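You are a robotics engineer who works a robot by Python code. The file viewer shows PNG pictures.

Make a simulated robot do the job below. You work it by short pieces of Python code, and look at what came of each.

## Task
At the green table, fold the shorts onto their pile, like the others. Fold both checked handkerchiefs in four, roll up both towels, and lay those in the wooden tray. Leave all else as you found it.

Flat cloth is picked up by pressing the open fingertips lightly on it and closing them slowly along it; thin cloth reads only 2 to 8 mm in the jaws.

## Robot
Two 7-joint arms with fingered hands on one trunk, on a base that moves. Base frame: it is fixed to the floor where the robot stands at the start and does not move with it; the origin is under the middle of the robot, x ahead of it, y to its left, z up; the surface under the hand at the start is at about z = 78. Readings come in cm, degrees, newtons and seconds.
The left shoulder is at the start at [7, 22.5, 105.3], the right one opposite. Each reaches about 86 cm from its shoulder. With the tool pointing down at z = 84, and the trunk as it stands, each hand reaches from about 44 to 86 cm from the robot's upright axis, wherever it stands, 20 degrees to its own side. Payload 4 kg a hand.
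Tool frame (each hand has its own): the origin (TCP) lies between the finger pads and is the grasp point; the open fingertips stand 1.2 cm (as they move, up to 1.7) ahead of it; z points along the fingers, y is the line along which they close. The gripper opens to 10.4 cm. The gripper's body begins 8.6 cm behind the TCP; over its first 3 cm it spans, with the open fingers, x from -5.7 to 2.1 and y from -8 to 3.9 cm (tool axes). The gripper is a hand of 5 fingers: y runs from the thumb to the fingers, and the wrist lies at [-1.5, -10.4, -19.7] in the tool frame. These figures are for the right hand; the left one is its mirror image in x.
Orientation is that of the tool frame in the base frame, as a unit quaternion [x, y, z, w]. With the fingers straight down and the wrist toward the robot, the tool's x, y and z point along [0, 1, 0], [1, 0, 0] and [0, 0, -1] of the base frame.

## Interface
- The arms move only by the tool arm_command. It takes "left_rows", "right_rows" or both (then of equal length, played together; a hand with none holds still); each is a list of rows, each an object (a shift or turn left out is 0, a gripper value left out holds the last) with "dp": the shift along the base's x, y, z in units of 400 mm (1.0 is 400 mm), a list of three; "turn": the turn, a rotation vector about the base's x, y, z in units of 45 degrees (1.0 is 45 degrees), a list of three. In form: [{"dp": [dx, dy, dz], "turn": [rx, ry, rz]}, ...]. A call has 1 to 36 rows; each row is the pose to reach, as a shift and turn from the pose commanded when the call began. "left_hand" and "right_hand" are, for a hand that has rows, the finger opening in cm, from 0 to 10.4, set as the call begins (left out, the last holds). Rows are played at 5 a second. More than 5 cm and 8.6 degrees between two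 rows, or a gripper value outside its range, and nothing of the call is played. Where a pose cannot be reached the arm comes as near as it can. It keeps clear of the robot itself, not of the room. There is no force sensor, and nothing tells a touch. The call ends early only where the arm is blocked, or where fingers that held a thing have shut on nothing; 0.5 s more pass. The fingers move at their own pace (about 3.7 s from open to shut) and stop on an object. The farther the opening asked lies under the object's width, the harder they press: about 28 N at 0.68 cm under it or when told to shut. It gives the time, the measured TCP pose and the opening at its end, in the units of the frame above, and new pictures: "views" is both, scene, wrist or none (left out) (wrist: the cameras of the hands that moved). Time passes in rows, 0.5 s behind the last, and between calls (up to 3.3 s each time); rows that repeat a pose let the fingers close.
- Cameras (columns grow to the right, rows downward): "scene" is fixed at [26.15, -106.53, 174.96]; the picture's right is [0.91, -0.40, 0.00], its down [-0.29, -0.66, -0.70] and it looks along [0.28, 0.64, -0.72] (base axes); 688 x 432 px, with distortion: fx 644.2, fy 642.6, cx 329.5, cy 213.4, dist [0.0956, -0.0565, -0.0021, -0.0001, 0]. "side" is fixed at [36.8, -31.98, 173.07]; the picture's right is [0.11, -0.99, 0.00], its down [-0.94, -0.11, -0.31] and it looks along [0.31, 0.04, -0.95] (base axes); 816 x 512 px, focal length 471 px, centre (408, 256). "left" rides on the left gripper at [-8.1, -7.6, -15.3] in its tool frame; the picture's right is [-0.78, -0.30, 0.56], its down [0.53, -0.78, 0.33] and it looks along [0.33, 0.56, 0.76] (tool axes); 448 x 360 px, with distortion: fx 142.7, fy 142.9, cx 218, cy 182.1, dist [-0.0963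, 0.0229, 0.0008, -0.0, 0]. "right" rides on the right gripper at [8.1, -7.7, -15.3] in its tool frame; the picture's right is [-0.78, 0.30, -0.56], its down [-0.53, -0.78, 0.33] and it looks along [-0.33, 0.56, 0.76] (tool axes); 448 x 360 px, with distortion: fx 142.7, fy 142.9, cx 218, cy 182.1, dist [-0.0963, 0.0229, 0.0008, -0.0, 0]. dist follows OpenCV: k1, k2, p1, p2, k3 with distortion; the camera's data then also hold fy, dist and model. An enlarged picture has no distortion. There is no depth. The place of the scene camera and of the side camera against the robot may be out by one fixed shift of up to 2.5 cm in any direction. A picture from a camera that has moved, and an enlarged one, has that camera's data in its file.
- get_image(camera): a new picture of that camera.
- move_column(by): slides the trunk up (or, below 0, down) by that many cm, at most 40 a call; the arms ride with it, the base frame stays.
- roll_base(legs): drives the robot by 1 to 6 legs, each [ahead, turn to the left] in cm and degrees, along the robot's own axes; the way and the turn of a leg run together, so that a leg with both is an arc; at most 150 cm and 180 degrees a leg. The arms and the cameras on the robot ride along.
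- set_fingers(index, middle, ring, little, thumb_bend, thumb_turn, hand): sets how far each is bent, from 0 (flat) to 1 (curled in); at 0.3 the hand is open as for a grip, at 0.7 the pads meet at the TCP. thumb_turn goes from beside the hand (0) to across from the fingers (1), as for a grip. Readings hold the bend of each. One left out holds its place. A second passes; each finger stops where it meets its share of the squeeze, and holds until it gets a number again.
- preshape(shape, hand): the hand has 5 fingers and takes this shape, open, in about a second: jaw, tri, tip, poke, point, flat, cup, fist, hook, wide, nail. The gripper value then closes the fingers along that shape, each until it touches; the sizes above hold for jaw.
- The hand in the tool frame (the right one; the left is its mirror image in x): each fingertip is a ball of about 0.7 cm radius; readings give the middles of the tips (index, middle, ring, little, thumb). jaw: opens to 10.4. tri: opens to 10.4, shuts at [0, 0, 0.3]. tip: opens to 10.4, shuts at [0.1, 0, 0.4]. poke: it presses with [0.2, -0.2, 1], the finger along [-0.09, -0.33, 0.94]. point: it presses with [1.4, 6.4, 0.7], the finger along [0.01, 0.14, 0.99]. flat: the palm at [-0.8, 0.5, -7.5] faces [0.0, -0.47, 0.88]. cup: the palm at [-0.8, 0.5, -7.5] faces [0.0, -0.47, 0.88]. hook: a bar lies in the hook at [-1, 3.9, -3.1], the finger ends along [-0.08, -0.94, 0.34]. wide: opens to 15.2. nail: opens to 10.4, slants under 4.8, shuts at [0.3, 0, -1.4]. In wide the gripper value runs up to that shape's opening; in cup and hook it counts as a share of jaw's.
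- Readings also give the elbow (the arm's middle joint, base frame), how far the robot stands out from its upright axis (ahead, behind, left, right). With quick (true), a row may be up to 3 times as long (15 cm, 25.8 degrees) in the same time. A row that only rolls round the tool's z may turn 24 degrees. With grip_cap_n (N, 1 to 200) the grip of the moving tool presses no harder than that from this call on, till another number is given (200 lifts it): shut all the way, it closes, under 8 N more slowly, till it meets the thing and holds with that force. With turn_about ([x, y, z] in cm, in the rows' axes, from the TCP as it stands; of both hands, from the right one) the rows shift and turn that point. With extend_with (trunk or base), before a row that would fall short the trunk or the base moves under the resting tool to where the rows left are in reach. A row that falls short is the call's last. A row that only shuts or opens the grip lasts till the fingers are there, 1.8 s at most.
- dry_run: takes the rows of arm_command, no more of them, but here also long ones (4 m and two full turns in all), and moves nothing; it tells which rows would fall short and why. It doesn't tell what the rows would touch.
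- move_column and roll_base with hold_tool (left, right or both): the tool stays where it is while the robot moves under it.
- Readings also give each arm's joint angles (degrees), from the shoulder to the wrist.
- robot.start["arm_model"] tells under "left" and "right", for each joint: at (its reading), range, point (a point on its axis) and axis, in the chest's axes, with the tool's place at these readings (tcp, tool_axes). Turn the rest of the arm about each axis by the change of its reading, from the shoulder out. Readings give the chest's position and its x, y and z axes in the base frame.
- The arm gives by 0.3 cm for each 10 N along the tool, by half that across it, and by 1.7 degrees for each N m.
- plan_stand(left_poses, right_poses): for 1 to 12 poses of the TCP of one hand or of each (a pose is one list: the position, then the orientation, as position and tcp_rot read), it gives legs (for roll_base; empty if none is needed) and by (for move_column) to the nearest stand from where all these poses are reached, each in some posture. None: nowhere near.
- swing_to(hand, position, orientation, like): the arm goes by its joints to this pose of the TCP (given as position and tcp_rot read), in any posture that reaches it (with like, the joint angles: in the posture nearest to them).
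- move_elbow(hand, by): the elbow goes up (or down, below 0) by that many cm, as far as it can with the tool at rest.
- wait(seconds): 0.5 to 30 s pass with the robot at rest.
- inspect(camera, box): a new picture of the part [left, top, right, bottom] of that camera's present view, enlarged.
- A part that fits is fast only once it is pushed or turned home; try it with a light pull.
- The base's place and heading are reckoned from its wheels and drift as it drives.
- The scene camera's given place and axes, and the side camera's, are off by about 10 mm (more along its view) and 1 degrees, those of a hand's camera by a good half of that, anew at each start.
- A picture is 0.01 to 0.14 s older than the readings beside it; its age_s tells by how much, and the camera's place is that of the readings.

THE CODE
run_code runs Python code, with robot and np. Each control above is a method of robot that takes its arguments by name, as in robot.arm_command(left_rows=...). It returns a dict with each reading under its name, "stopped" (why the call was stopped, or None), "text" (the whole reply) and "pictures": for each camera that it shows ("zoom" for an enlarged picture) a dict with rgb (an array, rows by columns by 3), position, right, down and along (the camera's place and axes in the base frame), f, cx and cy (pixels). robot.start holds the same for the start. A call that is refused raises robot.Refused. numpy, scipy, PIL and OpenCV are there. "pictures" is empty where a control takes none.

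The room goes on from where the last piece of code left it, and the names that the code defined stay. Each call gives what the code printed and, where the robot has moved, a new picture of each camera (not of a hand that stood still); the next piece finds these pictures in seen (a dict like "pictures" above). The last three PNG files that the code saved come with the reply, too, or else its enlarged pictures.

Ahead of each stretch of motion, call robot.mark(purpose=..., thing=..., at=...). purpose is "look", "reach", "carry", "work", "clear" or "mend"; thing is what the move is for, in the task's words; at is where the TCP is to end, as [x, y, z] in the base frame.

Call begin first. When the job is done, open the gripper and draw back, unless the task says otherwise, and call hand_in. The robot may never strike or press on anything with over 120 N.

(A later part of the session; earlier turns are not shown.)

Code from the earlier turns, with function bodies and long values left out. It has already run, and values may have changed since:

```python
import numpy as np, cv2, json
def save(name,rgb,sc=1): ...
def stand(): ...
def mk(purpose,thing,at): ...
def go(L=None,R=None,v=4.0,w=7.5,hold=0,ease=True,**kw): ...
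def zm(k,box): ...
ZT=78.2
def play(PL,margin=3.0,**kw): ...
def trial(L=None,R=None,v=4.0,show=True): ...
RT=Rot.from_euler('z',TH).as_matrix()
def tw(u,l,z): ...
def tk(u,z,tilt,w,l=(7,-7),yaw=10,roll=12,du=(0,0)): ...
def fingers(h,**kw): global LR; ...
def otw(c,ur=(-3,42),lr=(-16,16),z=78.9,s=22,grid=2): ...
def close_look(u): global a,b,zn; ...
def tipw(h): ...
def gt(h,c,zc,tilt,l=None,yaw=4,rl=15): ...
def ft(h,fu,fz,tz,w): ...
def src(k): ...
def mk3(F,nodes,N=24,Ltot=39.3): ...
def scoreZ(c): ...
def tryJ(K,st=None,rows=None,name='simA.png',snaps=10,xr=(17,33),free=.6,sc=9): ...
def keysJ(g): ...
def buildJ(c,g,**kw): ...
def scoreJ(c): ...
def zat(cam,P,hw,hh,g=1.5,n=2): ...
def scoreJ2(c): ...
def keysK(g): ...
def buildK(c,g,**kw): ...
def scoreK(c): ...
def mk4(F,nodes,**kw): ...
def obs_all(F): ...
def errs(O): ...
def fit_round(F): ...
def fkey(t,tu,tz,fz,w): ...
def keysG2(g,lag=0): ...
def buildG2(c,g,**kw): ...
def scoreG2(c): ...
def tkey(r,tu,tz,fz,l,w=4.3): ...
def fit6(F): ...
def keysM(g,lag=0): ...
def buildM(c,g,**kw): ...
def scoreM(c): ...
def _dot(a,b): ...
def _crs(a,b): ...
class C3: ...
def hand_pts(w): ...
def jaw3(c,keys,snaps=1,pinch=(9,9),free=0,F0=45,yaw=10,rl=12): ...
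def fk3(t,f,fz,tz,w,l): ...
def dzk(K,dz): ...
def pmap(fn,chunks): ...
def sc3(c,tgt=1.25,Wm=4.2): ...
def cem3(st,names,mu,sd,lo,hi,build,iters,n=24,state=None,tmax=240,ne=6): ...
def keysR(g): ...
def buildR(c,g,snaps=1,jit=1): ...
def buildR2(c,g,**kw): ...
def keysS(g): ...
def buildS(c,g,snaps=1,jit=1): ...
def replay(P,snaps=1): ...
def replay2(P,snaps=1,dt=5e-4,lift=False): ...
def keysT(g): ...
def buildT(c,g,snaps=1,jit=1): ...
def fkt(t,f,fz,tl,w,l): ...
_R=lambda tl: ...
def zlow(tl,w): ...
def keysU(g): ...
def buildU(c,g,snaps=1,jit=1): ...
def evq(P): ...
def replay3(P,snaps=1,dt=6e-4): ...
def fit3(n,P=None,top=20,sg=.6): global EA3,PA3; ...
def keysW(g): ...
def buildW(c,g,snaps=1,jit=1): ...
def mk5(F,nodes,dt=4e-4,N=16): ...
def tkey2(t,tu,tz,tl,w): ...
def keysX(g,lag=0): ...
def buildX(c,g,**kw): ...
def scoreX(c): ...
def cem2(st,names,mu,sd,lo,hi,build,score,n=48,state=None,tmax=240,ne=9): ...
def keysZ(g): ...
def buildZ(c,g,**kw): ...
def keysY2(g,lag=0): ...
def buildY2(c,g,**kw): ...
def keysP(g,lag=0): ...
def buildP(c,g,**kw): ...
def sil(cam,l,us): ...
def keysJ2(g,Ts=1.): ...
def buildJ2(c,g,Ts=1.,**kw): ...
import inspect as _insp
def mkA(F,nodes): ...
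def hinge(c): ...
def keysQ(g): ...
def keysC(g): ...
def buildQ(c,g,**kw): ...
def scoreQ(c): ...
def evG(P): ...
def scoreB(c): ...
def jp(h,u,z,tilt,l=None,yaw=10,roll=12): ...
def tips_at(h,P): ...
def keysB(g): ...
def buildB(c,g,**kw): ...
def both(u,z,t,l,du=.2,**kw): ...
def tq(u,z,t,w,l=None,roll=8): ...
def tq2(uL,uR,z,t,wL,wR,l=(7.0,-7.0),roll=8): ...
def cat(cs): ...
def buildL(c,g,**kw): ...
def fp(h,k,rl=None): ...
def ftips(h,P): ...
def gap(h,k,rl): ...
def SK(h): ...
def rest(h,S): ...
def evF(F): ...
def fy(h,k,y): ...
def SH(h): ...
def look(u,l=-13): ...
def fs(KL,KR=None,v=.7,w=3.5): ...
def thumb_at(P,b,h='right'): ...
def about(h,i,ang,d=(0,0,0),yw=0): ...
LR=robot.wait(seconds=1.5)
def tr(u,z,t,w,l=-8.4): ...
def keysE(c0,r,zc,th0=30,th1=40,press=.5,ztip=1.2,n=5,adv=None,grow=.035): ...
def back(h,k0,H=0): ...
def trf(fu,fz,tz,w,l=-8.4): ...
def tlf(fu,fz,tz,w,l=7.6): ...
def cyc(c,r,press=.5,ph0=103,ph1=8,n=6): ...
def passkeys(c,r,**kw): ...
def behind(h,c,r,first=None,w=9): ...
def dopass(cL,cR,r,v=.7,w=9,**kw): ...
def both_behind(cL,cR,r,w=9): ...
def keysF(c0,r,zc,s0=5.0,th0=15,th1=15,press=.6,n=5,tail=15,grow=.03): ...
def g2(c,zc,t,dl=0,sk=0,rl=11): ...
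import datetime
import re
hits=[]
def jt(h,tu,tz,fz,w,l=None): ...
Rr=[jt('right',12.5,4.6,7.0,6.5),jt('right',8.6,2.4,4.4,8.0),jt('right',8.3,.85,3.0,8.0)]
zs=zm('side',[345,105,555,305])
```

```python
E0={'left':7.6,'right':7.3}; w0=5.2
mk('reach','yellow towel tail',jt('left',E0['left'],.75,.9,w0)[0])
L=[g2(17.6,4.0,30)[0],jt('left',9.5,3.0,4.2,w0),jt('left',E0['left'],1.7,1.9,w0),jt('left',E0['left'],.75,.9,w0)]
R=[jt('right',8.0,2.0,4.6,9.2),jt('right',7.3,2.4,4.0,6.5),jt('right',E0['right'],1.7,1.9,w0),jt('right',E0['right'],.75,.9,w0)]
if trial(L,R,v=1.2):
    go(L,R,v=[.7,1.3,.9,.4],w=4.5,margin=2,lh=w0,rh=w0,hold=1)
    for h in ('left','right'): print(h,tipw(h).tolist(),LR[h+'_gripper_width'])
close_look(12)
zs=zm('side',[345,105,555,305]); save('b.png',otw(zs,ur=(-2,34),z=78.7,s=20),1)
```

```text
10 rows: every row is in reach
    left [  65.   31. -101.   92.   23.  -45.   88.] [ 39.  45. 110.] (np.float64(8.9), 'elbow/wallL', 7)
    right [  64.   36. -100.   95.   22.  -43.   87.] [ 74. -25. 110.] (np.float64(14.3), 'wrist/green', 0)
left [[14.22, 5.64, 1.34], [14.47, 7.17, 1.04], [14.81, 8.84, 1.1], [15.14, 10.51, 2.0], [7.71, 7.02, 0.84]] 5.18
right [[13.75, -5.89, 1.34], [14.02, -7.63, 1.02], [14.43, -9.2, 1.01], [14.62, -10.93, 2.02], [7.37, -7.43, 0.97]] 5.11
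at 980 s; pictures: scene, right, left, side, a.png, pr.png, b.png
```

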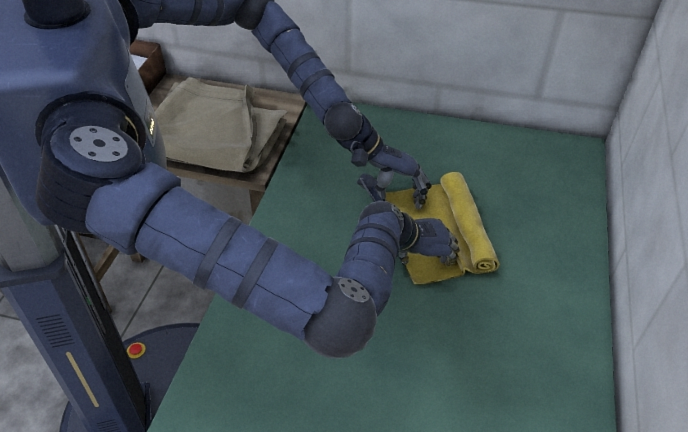

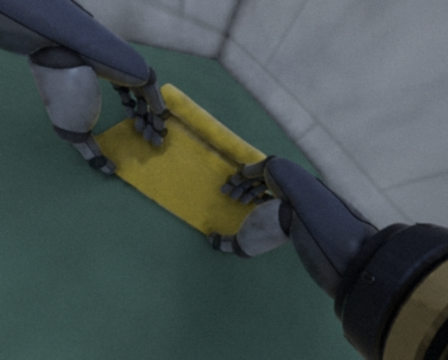

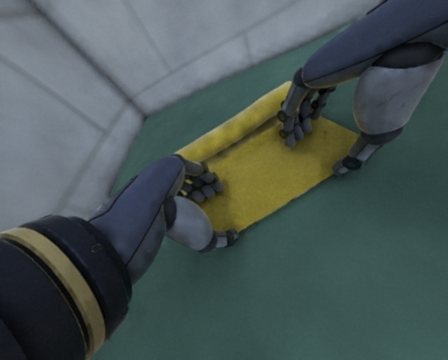

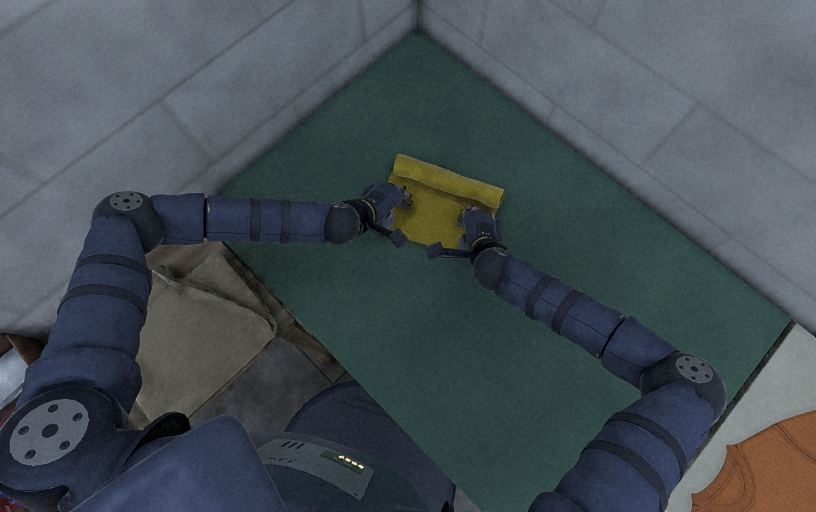

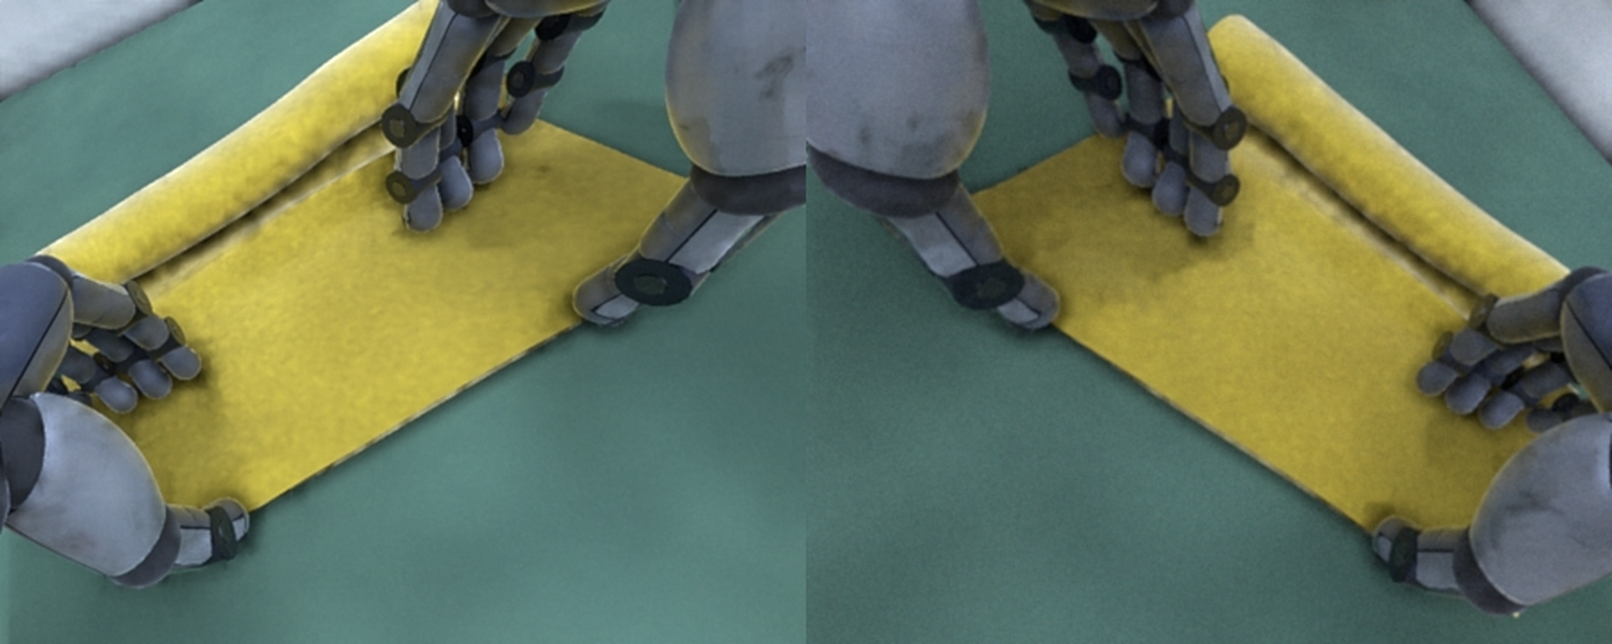

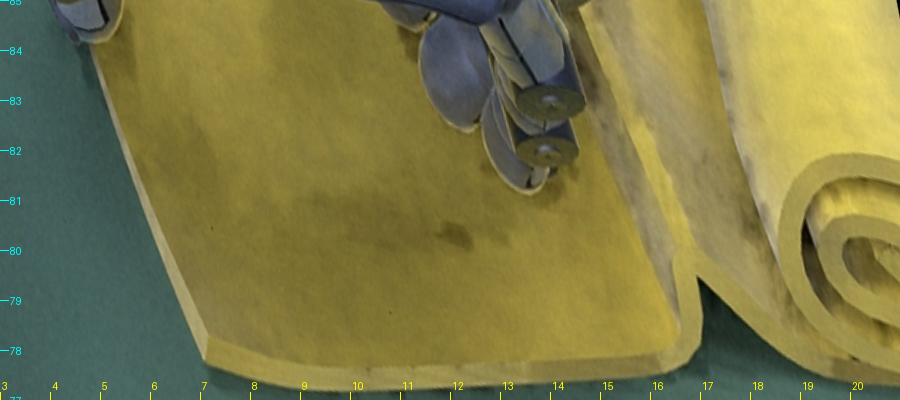

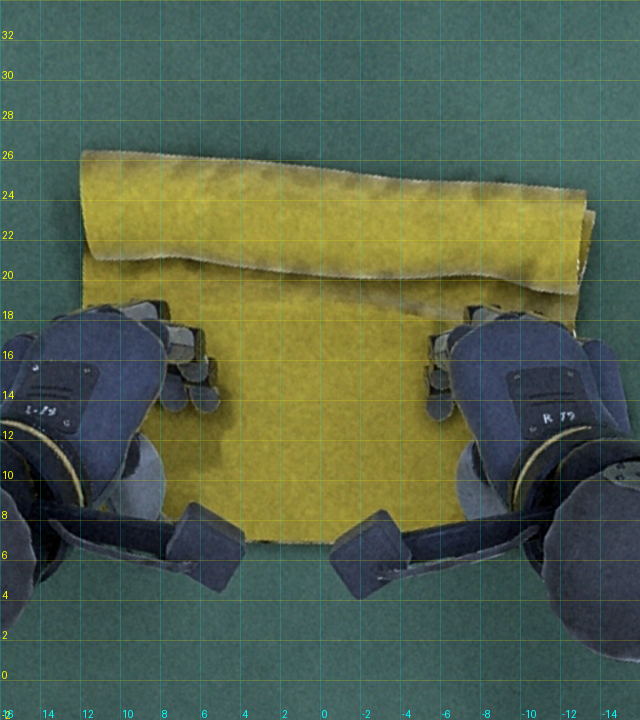

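```python
mk('reach','yellow towel tail',jt('left',9.7,.8,.95,1.0)[0])
ws=[5.0,4.5,3.95,3.4,2.85,2.3,1.75,1.25,1.0,1.0]
PL={h:[jt(h,E0[h]+(w0-w)/2,.72+(.1 if w<1.5 else 0),.85+(.1 if w<1.5 else 0),w) for w in ws] for h in ('left','right')}
play(PL,margin=2,lh=0,rh=0)
for h in ('left','right'): print(h,tipw(h).tolist(),LR[h+'_gripper_width'])
close_look(14)
zs=zm('side',[345,105,555,305]); save('b.png',otw(zs,ur=(-2,34),z=78.7,s=20),1)
```

```text
left [[11.16, 6.01, 1.57], [11.78, 7.87, 1.26], [11.37, 9.46, 1.22], [11.57, 11.12, 2.22], [9.7, 6.7, 1.1]] 0.0
right [[10.91, -6.31, 1.42], [11.28, -7.66, 1.36], [11.06, -9.65, 1.19], [11.22, -11.55, 2.23], [9.51, -6.99, 1.16]] 0.0
at 985 s; pictures: scene, right, left, side, a.png, pr.png, b.png
```

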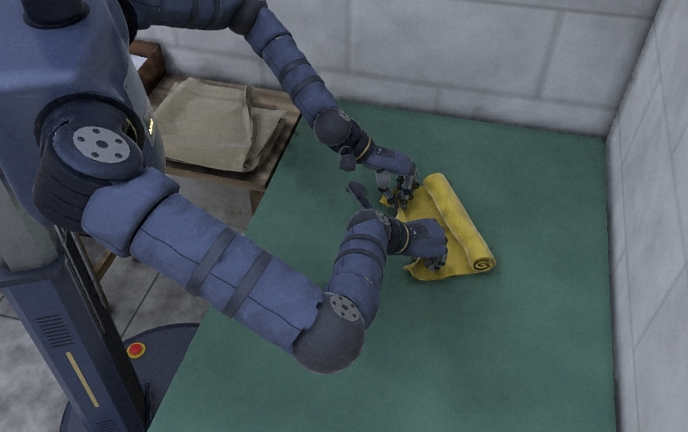

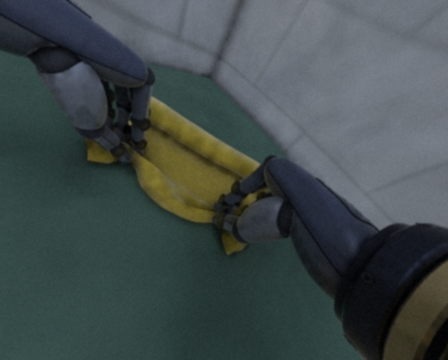

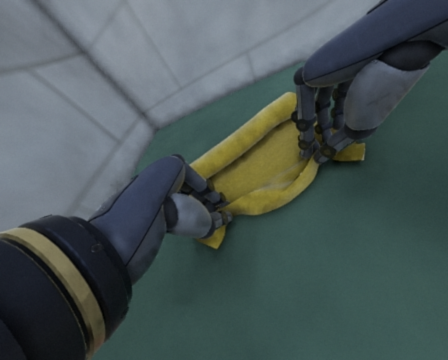

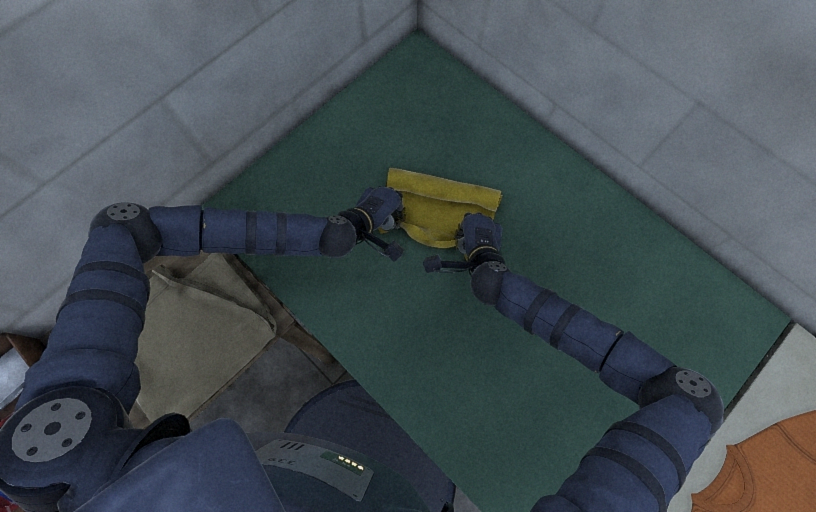

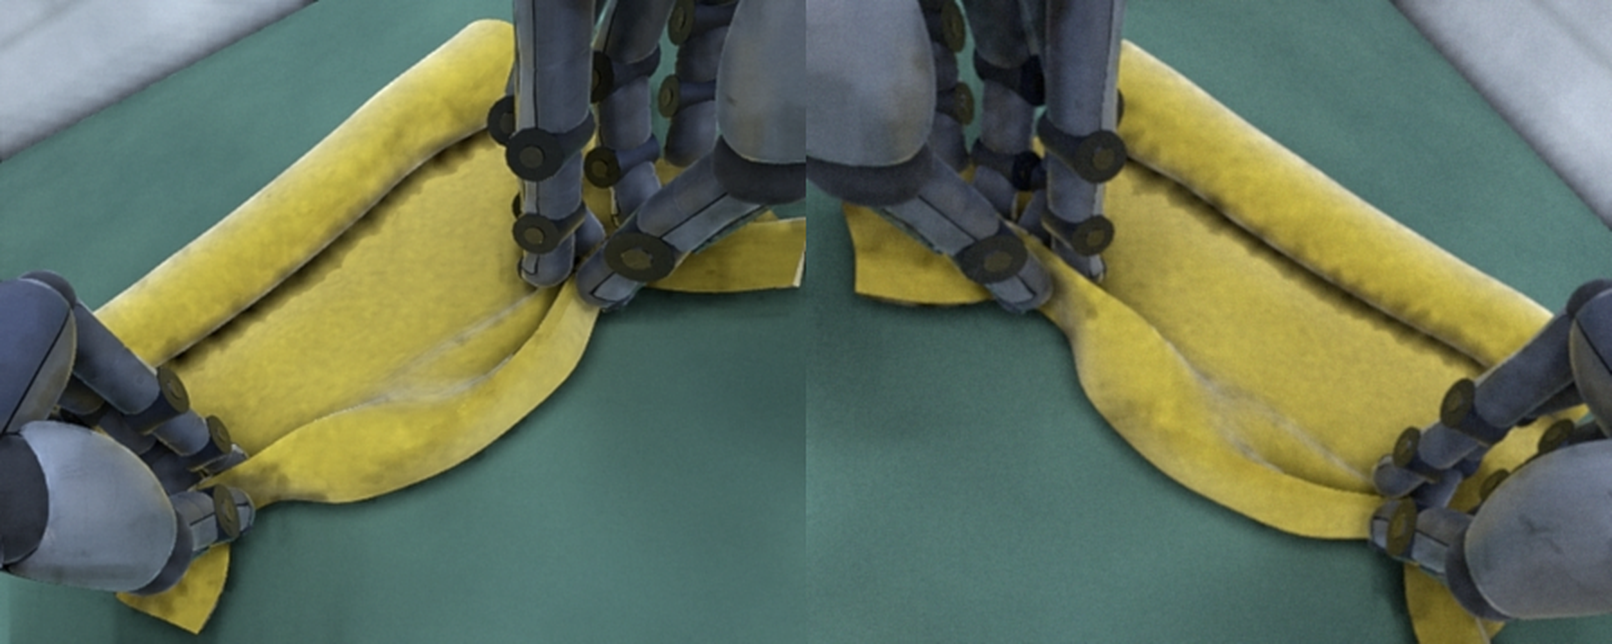

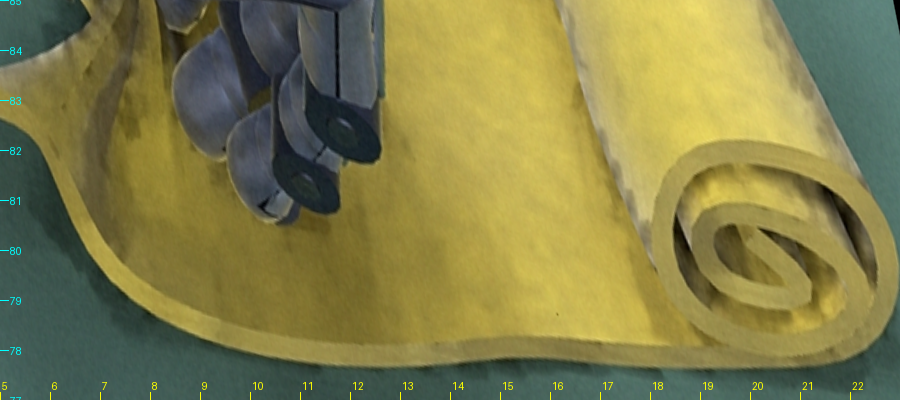

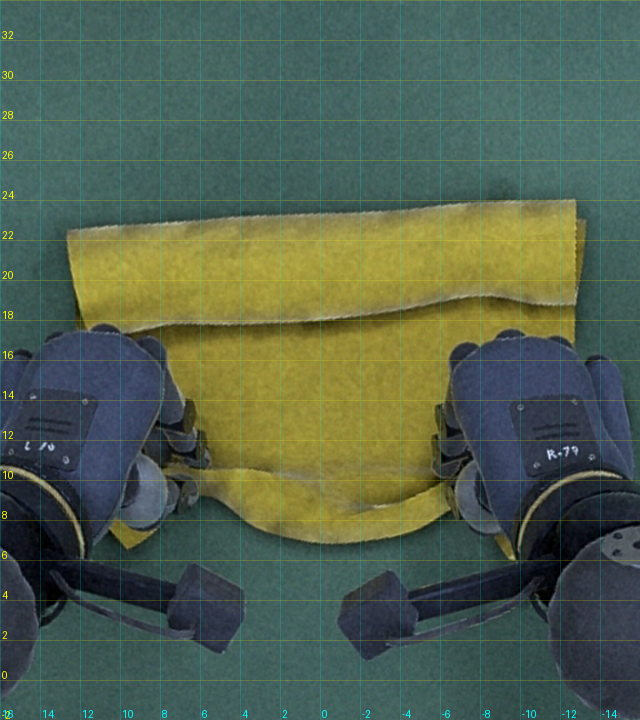

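```python
def pk(h,c,z,t,l=None): return gt(h,c,z,t,l={'left':7.0,'right':-7.3}[h] if l is None else l,yaw=8,rl=12)
KL=[(10.9,3.0,11),(12.2,5.5,10),(14.6,7.4,8),(17.4,8.2,6),(20,7.4,4),(21.3,6.3,2)]
KR=[(10.6,3.2,11),(12.0,6.0,10),(14.8,8.5,8),(18.3,9.5,6),(21.6,8.3,4),(23.3,6.7,2)]
L=[pk('left',*k) for k in KL]; R=[pk('right',*k) for k in KR]
mk('work','roll up the yellow towel',L[-1][0])
if trial(L,R,v=1.1):
    go(L,R,v=1.1,w=4,margin=2)
for h in ('left','right'): print(h,tipw(h).tolist(),LR[h+'_gripper_width'])
close_look(21)
zs=zm('side',[345,105,555,305]); save('b.png',otw(zs,ur=(-2,34),z=78.7,s=20),1)
```

```text
18 rows: every row is in reach
    left [  75.   23. -101.   70.   52.  -37.   64.] [ 44.  43. 114.] (np.float64(8.2), 'elbow/wallL', 5)
    right [  77.   25. -103.   67.   59.  -33.   59.] [ 76. -18. 115.] (np.float64(13.8), 'wrist/green', 0)
left [[21.61, 6.2, 6.53], [22.03, 8.01, 6.1], [21.76, 9.65, 6.15], [22.1, 11.31, 7.1], [20.09, 6.89, 6.27]] 0.0
right [[23.51, -6.25, 6.85], [23.83, -7.58, 6.4], [23.7, -9.59, 6.46], [24.02, -11.5, 7.46], [22.16, -6.93, 6.66]] 0.0
at 989 s; pictures: scene, right, left, side, a.png, pr.png, b.png
```

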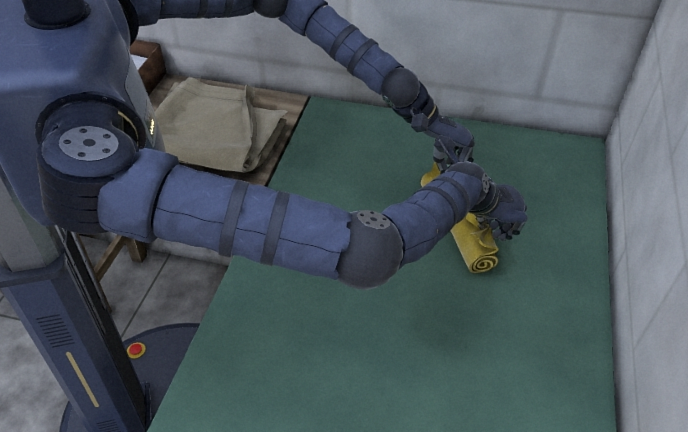

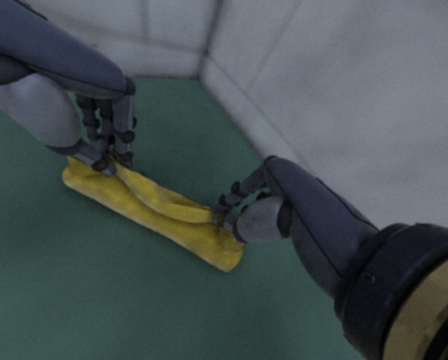

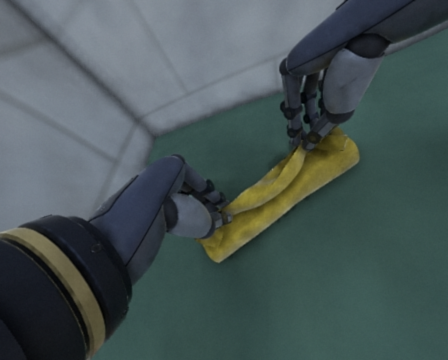

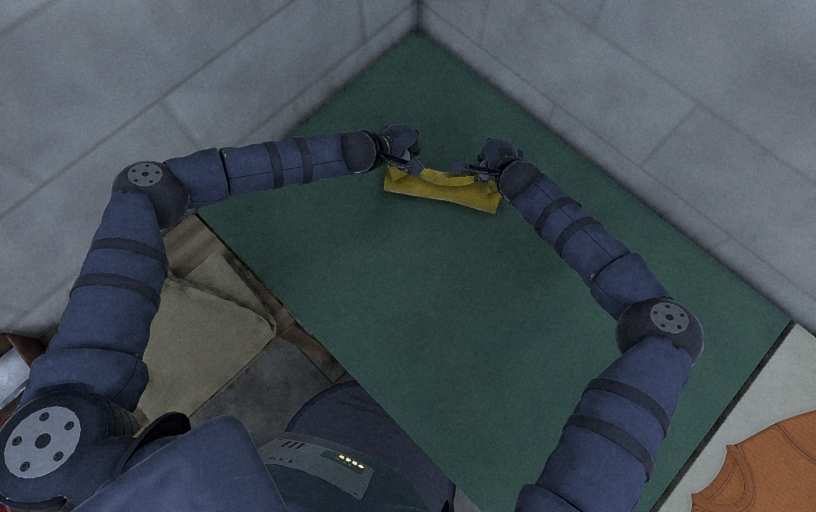

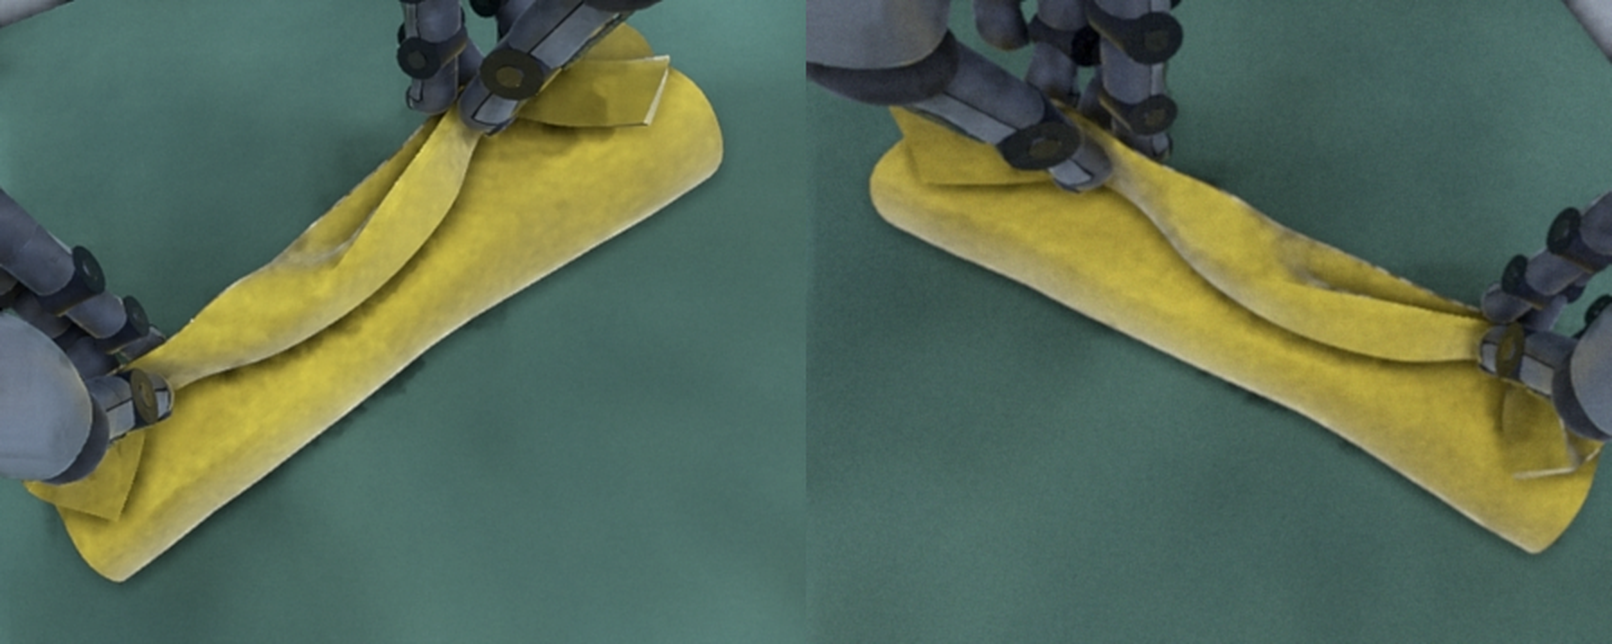

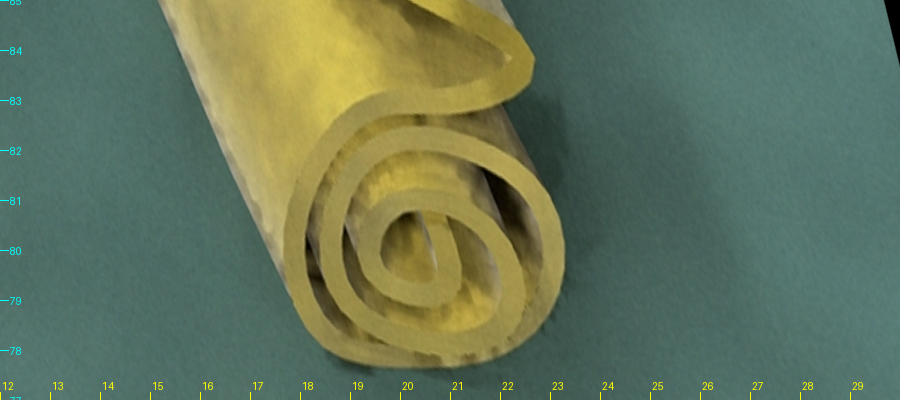

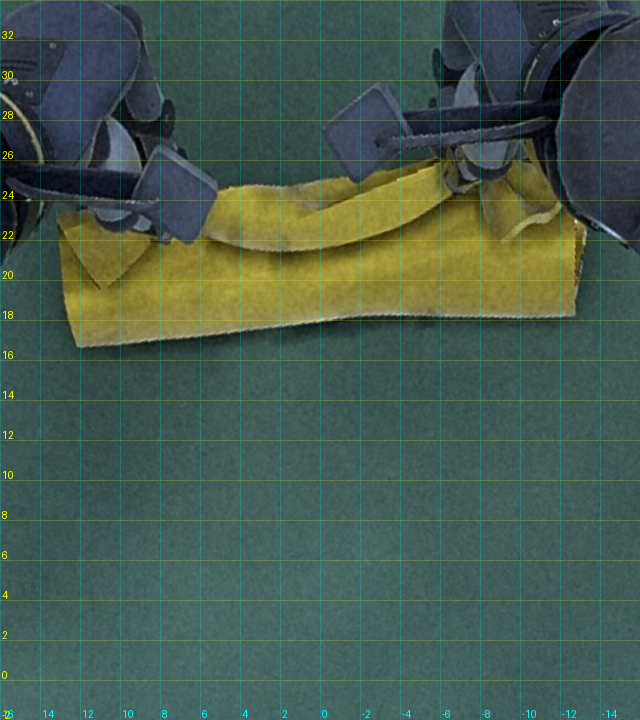

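```python
def tt(h,tu,tz,t,w,l=None):
    l={'left':6.9,'right':-7.0}[h] if l is None else l
    R=gt(h,0,0,t,yaw=8,rl=12)[1]; return (tw(tu,l,ZT+tz)-R@np.array([0,-.8-w/2,.33]),R)
TH={'left':(21.7,5.3),'right':(23.5,4.9)}
mk('work','roll up the yellow towel',tt('left',*TH['left'],2,5)[0])
L=[tt('left',*TH['left'],0,.3)]; R=[tt('right',*TH['right'],0,.3)]
ws=[.5,1.0,1.55,2.1,2.65,3.2,3.75,4.3,4.85,5.0]
PL={h:[tt(h,*TH[h],w*1.2,w) for w in ws] for h in TH}
if trial(L+PL['left'],R+PL['right'],v=1.1):
    go(L,R,v=.6,w=4,margin=2)
    play(PL,margin=2,lh=5,rh=5)
for h in ('left','right'): print(h,tipw(h).tolist(),LR[h+'_gripper_width'])
close_look(22)
zs=zm('side',[345,105,555,305]); save('b.png',otw(zs,ur=(8,34),z=78.7,s=20),1)
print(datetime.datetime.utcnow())
```

```text
6 rows: every row is in reach
Traceback (most recent call last):
  File "code570", line 9, in <module>
    if trial(L+PL['left'],R+PL['right'],v=1.1):
       ~~~~~^^^^^^^^^^^^^^^^^^^^^^^^^^^^^^^^^^
  File "code72", line 9, in trial
    q,el,w=simarm(h,l); print('   ',h,q.round(),el.round(),w)
           ~~~~~~^^^^^
  File "code71", line 10, in simarm
    st=stand() if st is None else st; q=np.array(LR[h+'_joint angles'],float) if q is None else q.copy()
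       ~~~~~^^
  File "code9", line 21, in stand
    return np.array([c[0],c[1],hd-np.degrees(TH)+ODO[2],c[2]])
                                  ~~~~~~~~~~^^^^
TypeError: loop of ufunc does not support argument 0 of type dict which has no callable degrees method
at 989 s; pictures: scene, side
```

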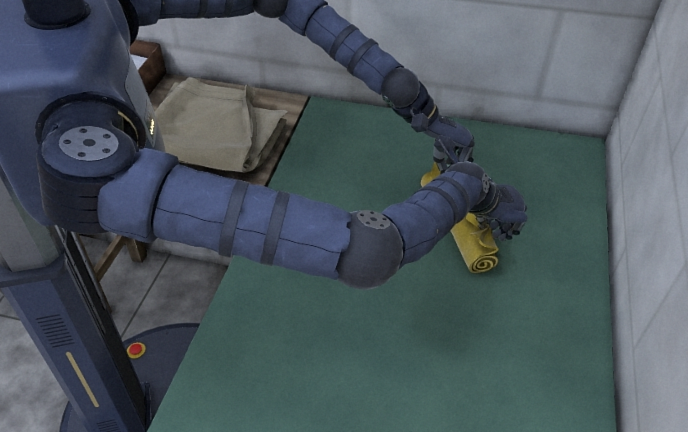

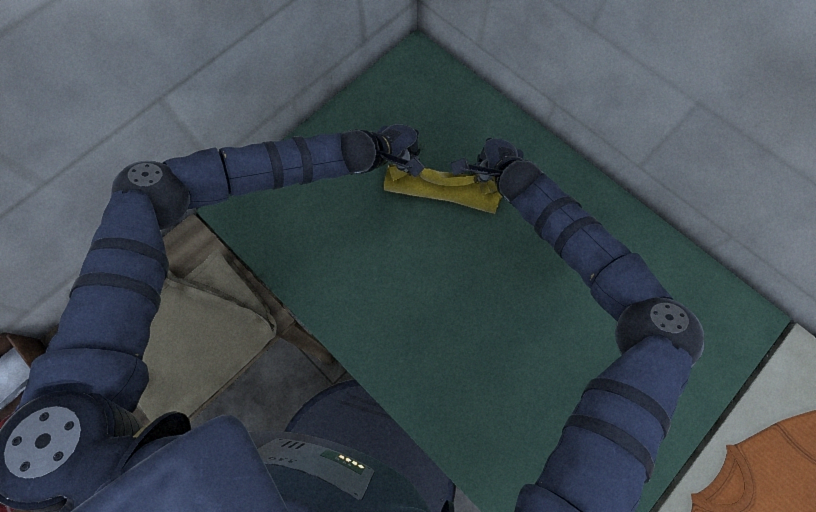

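```python
THB=dict(TH)
import types
TH=np.arctan2(RT[1,0],RT[0,0]); print(np.degrees(TH),stand())
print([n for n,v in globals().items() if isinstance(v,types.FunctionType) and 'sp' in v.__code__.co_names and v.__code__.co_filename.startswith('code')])
L=[tt('left',*THB['left'],0,.3)]; R=[tt('right',*THB['right'],0,.3)]
PL={h:[tt(h,*THB[h],w*1.2,w) for w in ws] for h in THB}
if trial(L+PL['left'],R+PL['right'],v=1.1):
    go(L,R,v=.6,w=4,margin=2)
    play(PL,margin=2,lh=5,rh=5)
for h in ('left','right'): print(h,tipw(h).tolist(),LR[h+'_gripper_width'])
close_look(22)
zs=zm('side',[345,105,555,305]); save('b.png',otw(zs,ur=(8,34),z=78.7,s=20),1)
```

```text
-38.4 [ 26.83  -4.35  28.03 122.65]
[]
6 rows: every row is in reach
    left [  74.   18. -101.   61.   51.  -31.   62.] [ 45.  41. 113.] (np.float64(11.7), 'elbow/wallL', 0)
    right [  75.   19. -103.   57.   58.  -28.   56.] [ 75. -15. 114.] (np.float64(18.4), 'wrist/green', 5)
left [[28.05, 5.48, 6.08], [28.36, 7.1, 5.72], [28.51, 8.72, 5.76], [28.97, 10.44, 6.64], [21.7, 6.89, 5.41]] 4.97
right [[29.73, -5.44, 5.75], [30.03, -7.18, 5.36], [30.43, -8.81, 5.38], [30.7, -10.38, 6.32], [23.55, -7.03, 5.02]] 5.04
at 993 s; pictures: scene, right, left, side, a.png, pr.png, b.png
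```

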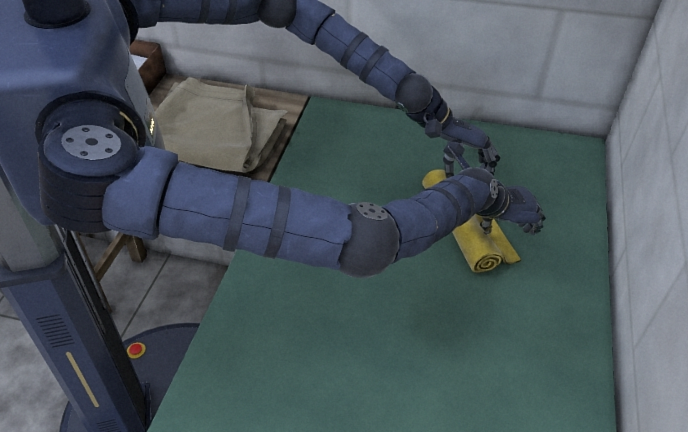

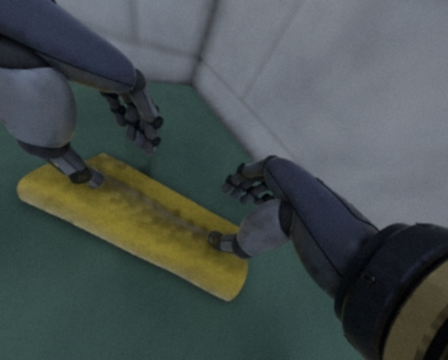

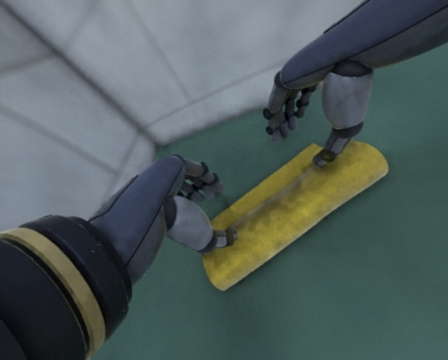

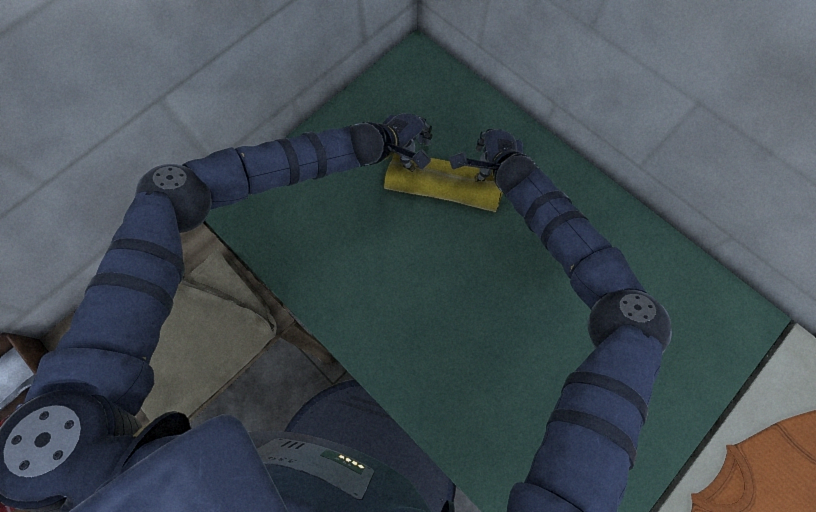

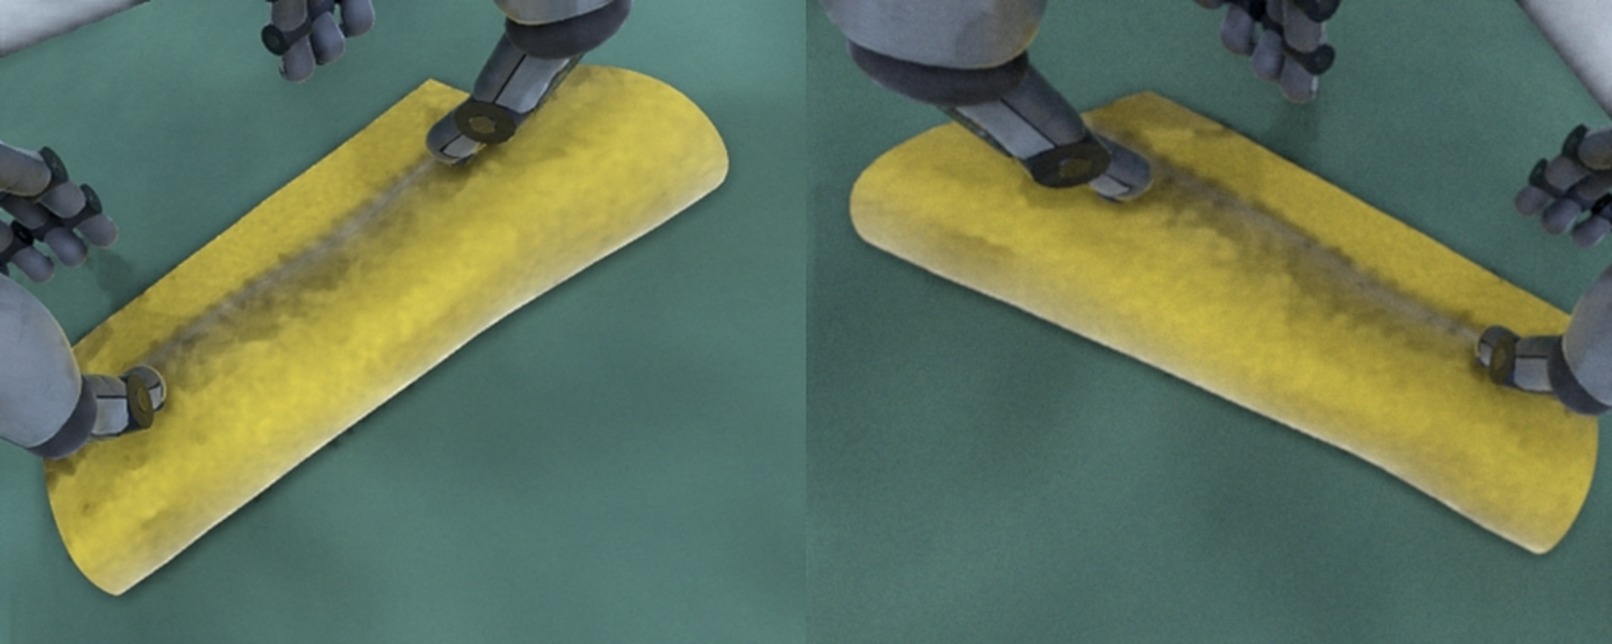

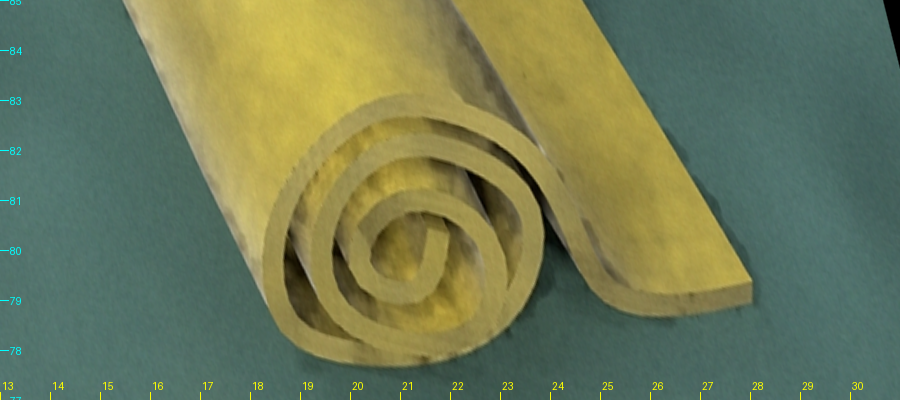

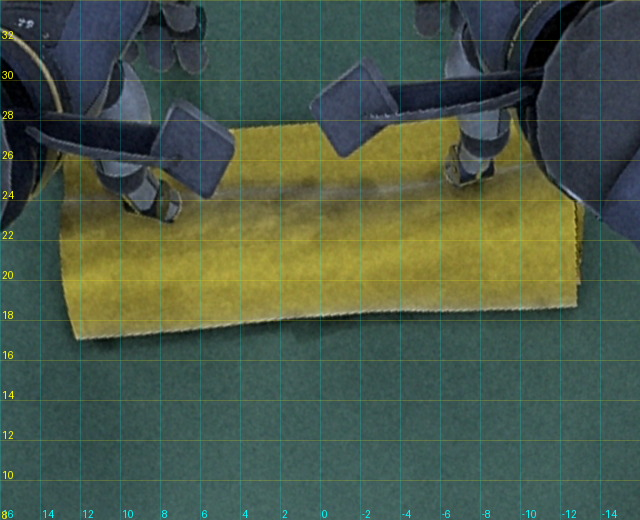

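```python
def g3(c,zc,t,sk=1.1): return gt('left',c-sk/2,zc,t,l=6.7,yaw=8,rl=12),gt('right',c+sk/2,zc,t,l=-7.0,yaw=8,rl=12)
for t0 in (-20,-15,-10,-6):
    L=[tt('left',21.2,6.8,5,5.5),g3(20.7,6.6,t0/2)[0],g3(20.55,4.6,t0)[0],g3(20.55,3.1,t0)[0]]
    R=[tt('right',22.8,6.7,5,5.5),g3(20.7,6.6,t0/2)[1],g3(20.55,4.6,t0)[1],g3(20.55,3.1,t0)[1]]
    if trial(L,R,v=1.2): break
print(t0)
mk('reach','yellow towel roll',L[-1][0])
go(L,R,v=[.9,1.4,1.1,.7],w=4.5,margin=2,lh=7.2,rh=7.2)
for h in ('left','right'): print(h,tipw(h).tolist(),LR[h+'_gripper_width'],LR[h+'_bend'] if h+'_bend' in LR else '')
close_look(22)
```

```text
10 rows: every row is in reach
    left [ 73.  11. -96.  44.  89. -50.  30.] [ 48.  37. 113.] (np.float64(12.4), 'elbow/wallL', 4)
    right [ 73.  14. -97.  42.  93. -50.  26.] [ 74. -12. 113.] (np.float64(19.0), 'wrist/wallB', 8)
-20
left [[24.05, 5.53, 1.86], [24.19, 7.09, 1.38], [24.35, 8.82, 1.41], [25.13, 10.56, 2.18], [16.08, 7.31, 4.73]] 7.31 [0.42, 0.42, 0.43, 0.42, 0.42, 0.99]
right [[24.99, -5.74, 1.68], [25.08, -7.39, 1.33], [25.55, -9.1, 1.28], [26.14, -10.72, 2.04], [17.05, -7.57, 4.7]] 7.13 [0.42, 0.42, 0.42, 0.43, 0.43, 0.99]
at 996 s; pictures: scene, right, left, side, a.png, pr.png
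```

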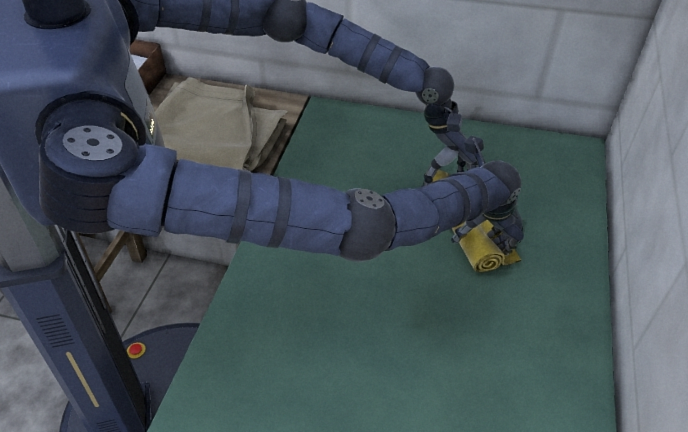

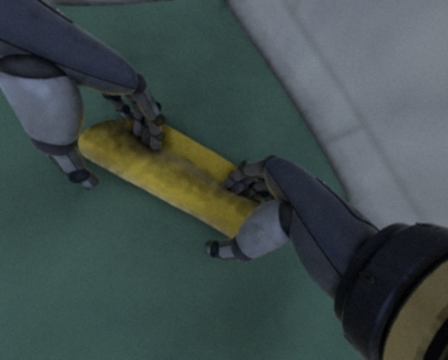

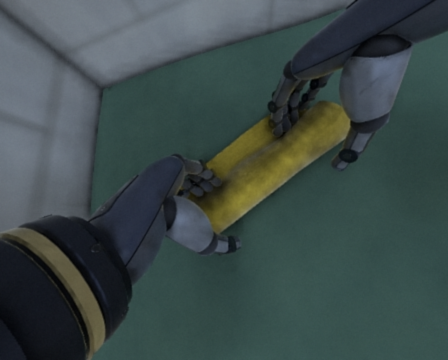

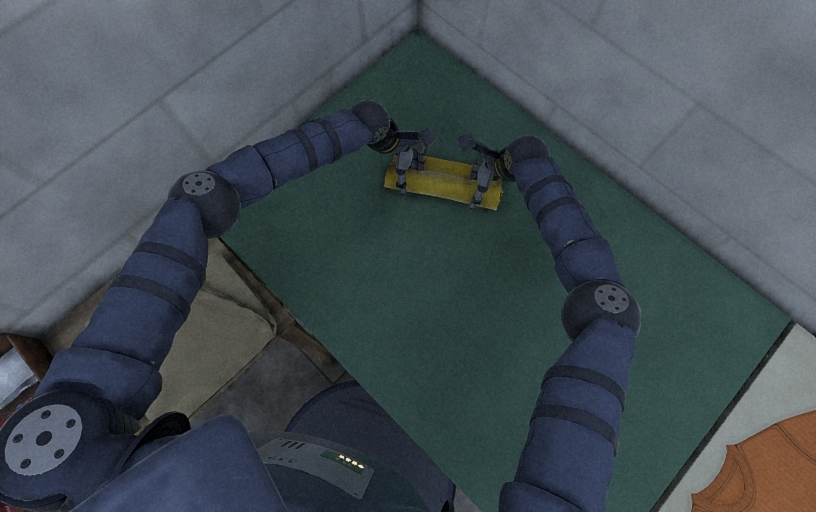

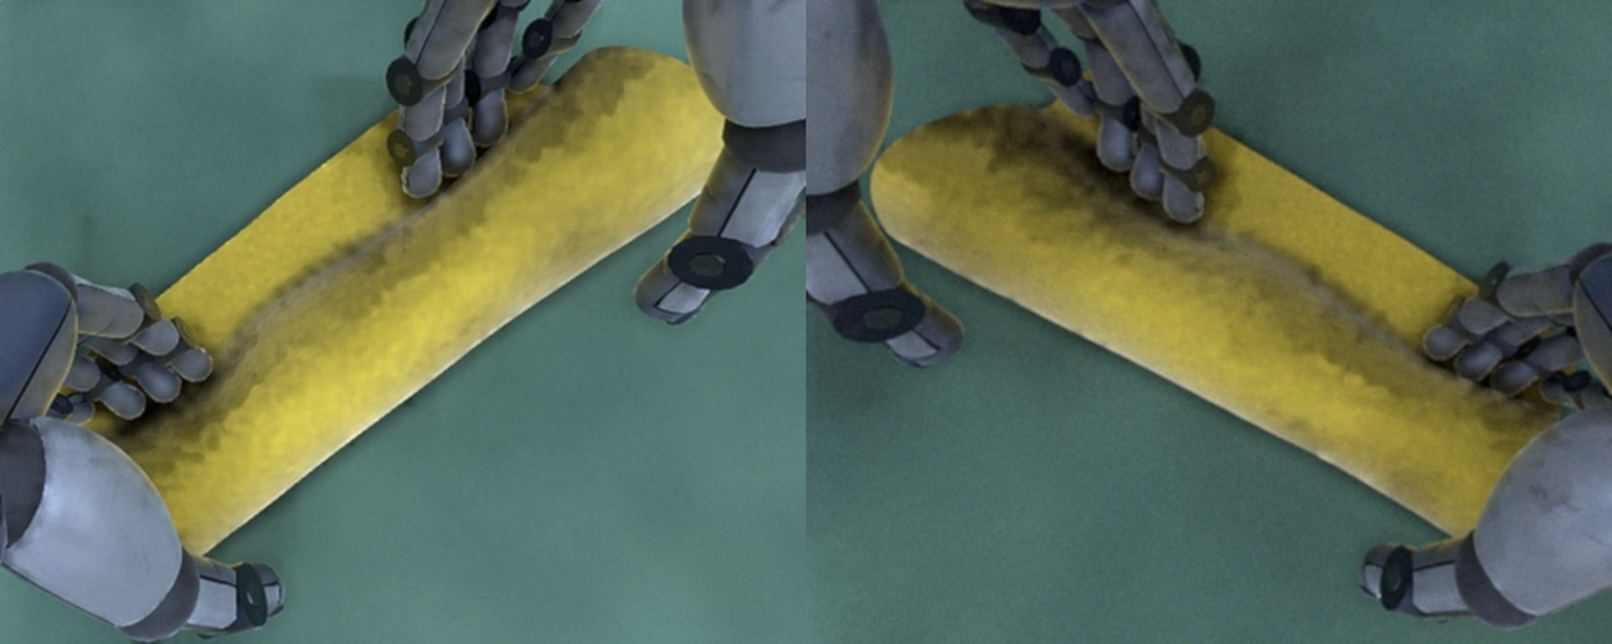

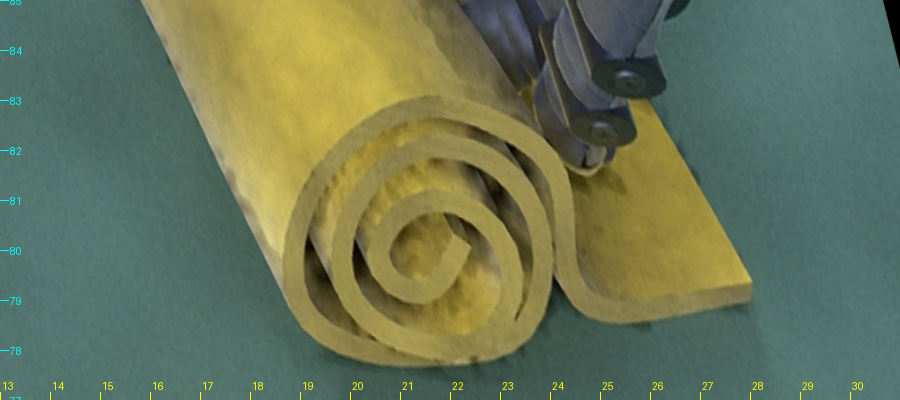

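```python
mk('work','yellow towel roll',g3(20.5,3.3,45)[0][0])
a_,b_=g3(20.9,2.65,-18); go([a_],[b_],v=.5,w=3,margin=2)
for h in ('left','right'):
    fingers(h,index=.535,middle=.54,ring=.54,little=.54,thumb_bend=.57)
for h in ('left','right'): print(h,tipw(h).tolist(),LR[h+'_gripper_width'])
K=[g3(20.9,3.1,-10,1.0),g3(20.7,3.4,15,.6),g3(20.5,3.3,35,.2),g3(20.4,3.15,45,0)]
L=[k[0] for k in K]; R=[k[1] for k in K]
if trial(L,R,v=1.0):
    go(L,R,v=1.0,w=4.5,margin=2)
for h in ('left','right'): print(h,tipw(h).tolist(),LR[h+'_gripper_width'])
close_look(22)
zs=zm('side',[345,105,555,305]); save('b.png',otw(zs,ur=(8,34),z=80.8,s=20),1)
```

```text
left [[23.18, 5.68, 1.91], [23.21, 7.37, 1.47], [23.45, 9.07, 1.51], [25.45, 10.87, 1.75], [17.89, 6.84, 3.59]] 4.14
right [[24.12, -5.97, 1.91], [24.27, -7.62, 1.47], [24.51, -9.33, 1.38], [26.37, -11.16, 1.68], [18.98, -7.13, 3.63]] 4.18
10 rows: every row is in reach
    left [ 46.  25. -86.  76. -50. -43. 118.] [ 36.  40. 102.] (np.float64(5.1), 'wrist/green', 9)
    right [ 44.  30. -82.  78. -52. -40. 118.] [ 69. -24. 101.] (np.float64(5.1), 'wrist/green', 9)
left [[22.38, 5.66, 5.39], [22.72, 7.39, 5.17], [22.87, 9.05, 5.45], [23.56, 10.85, 7.35], [18.57, 6.78, 1.66]] 3.92
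right [[22.36, -5.98, 5.27], [22.71, -7.7, 5.04], [23.0, -9.34, 5.36], [22.56, -11.03, 6.18], [18.5, -7.12, 1.46]] 4.1
at 1003 s; pictures: scene, right, left, side, a.png, pr.png, b.png
```

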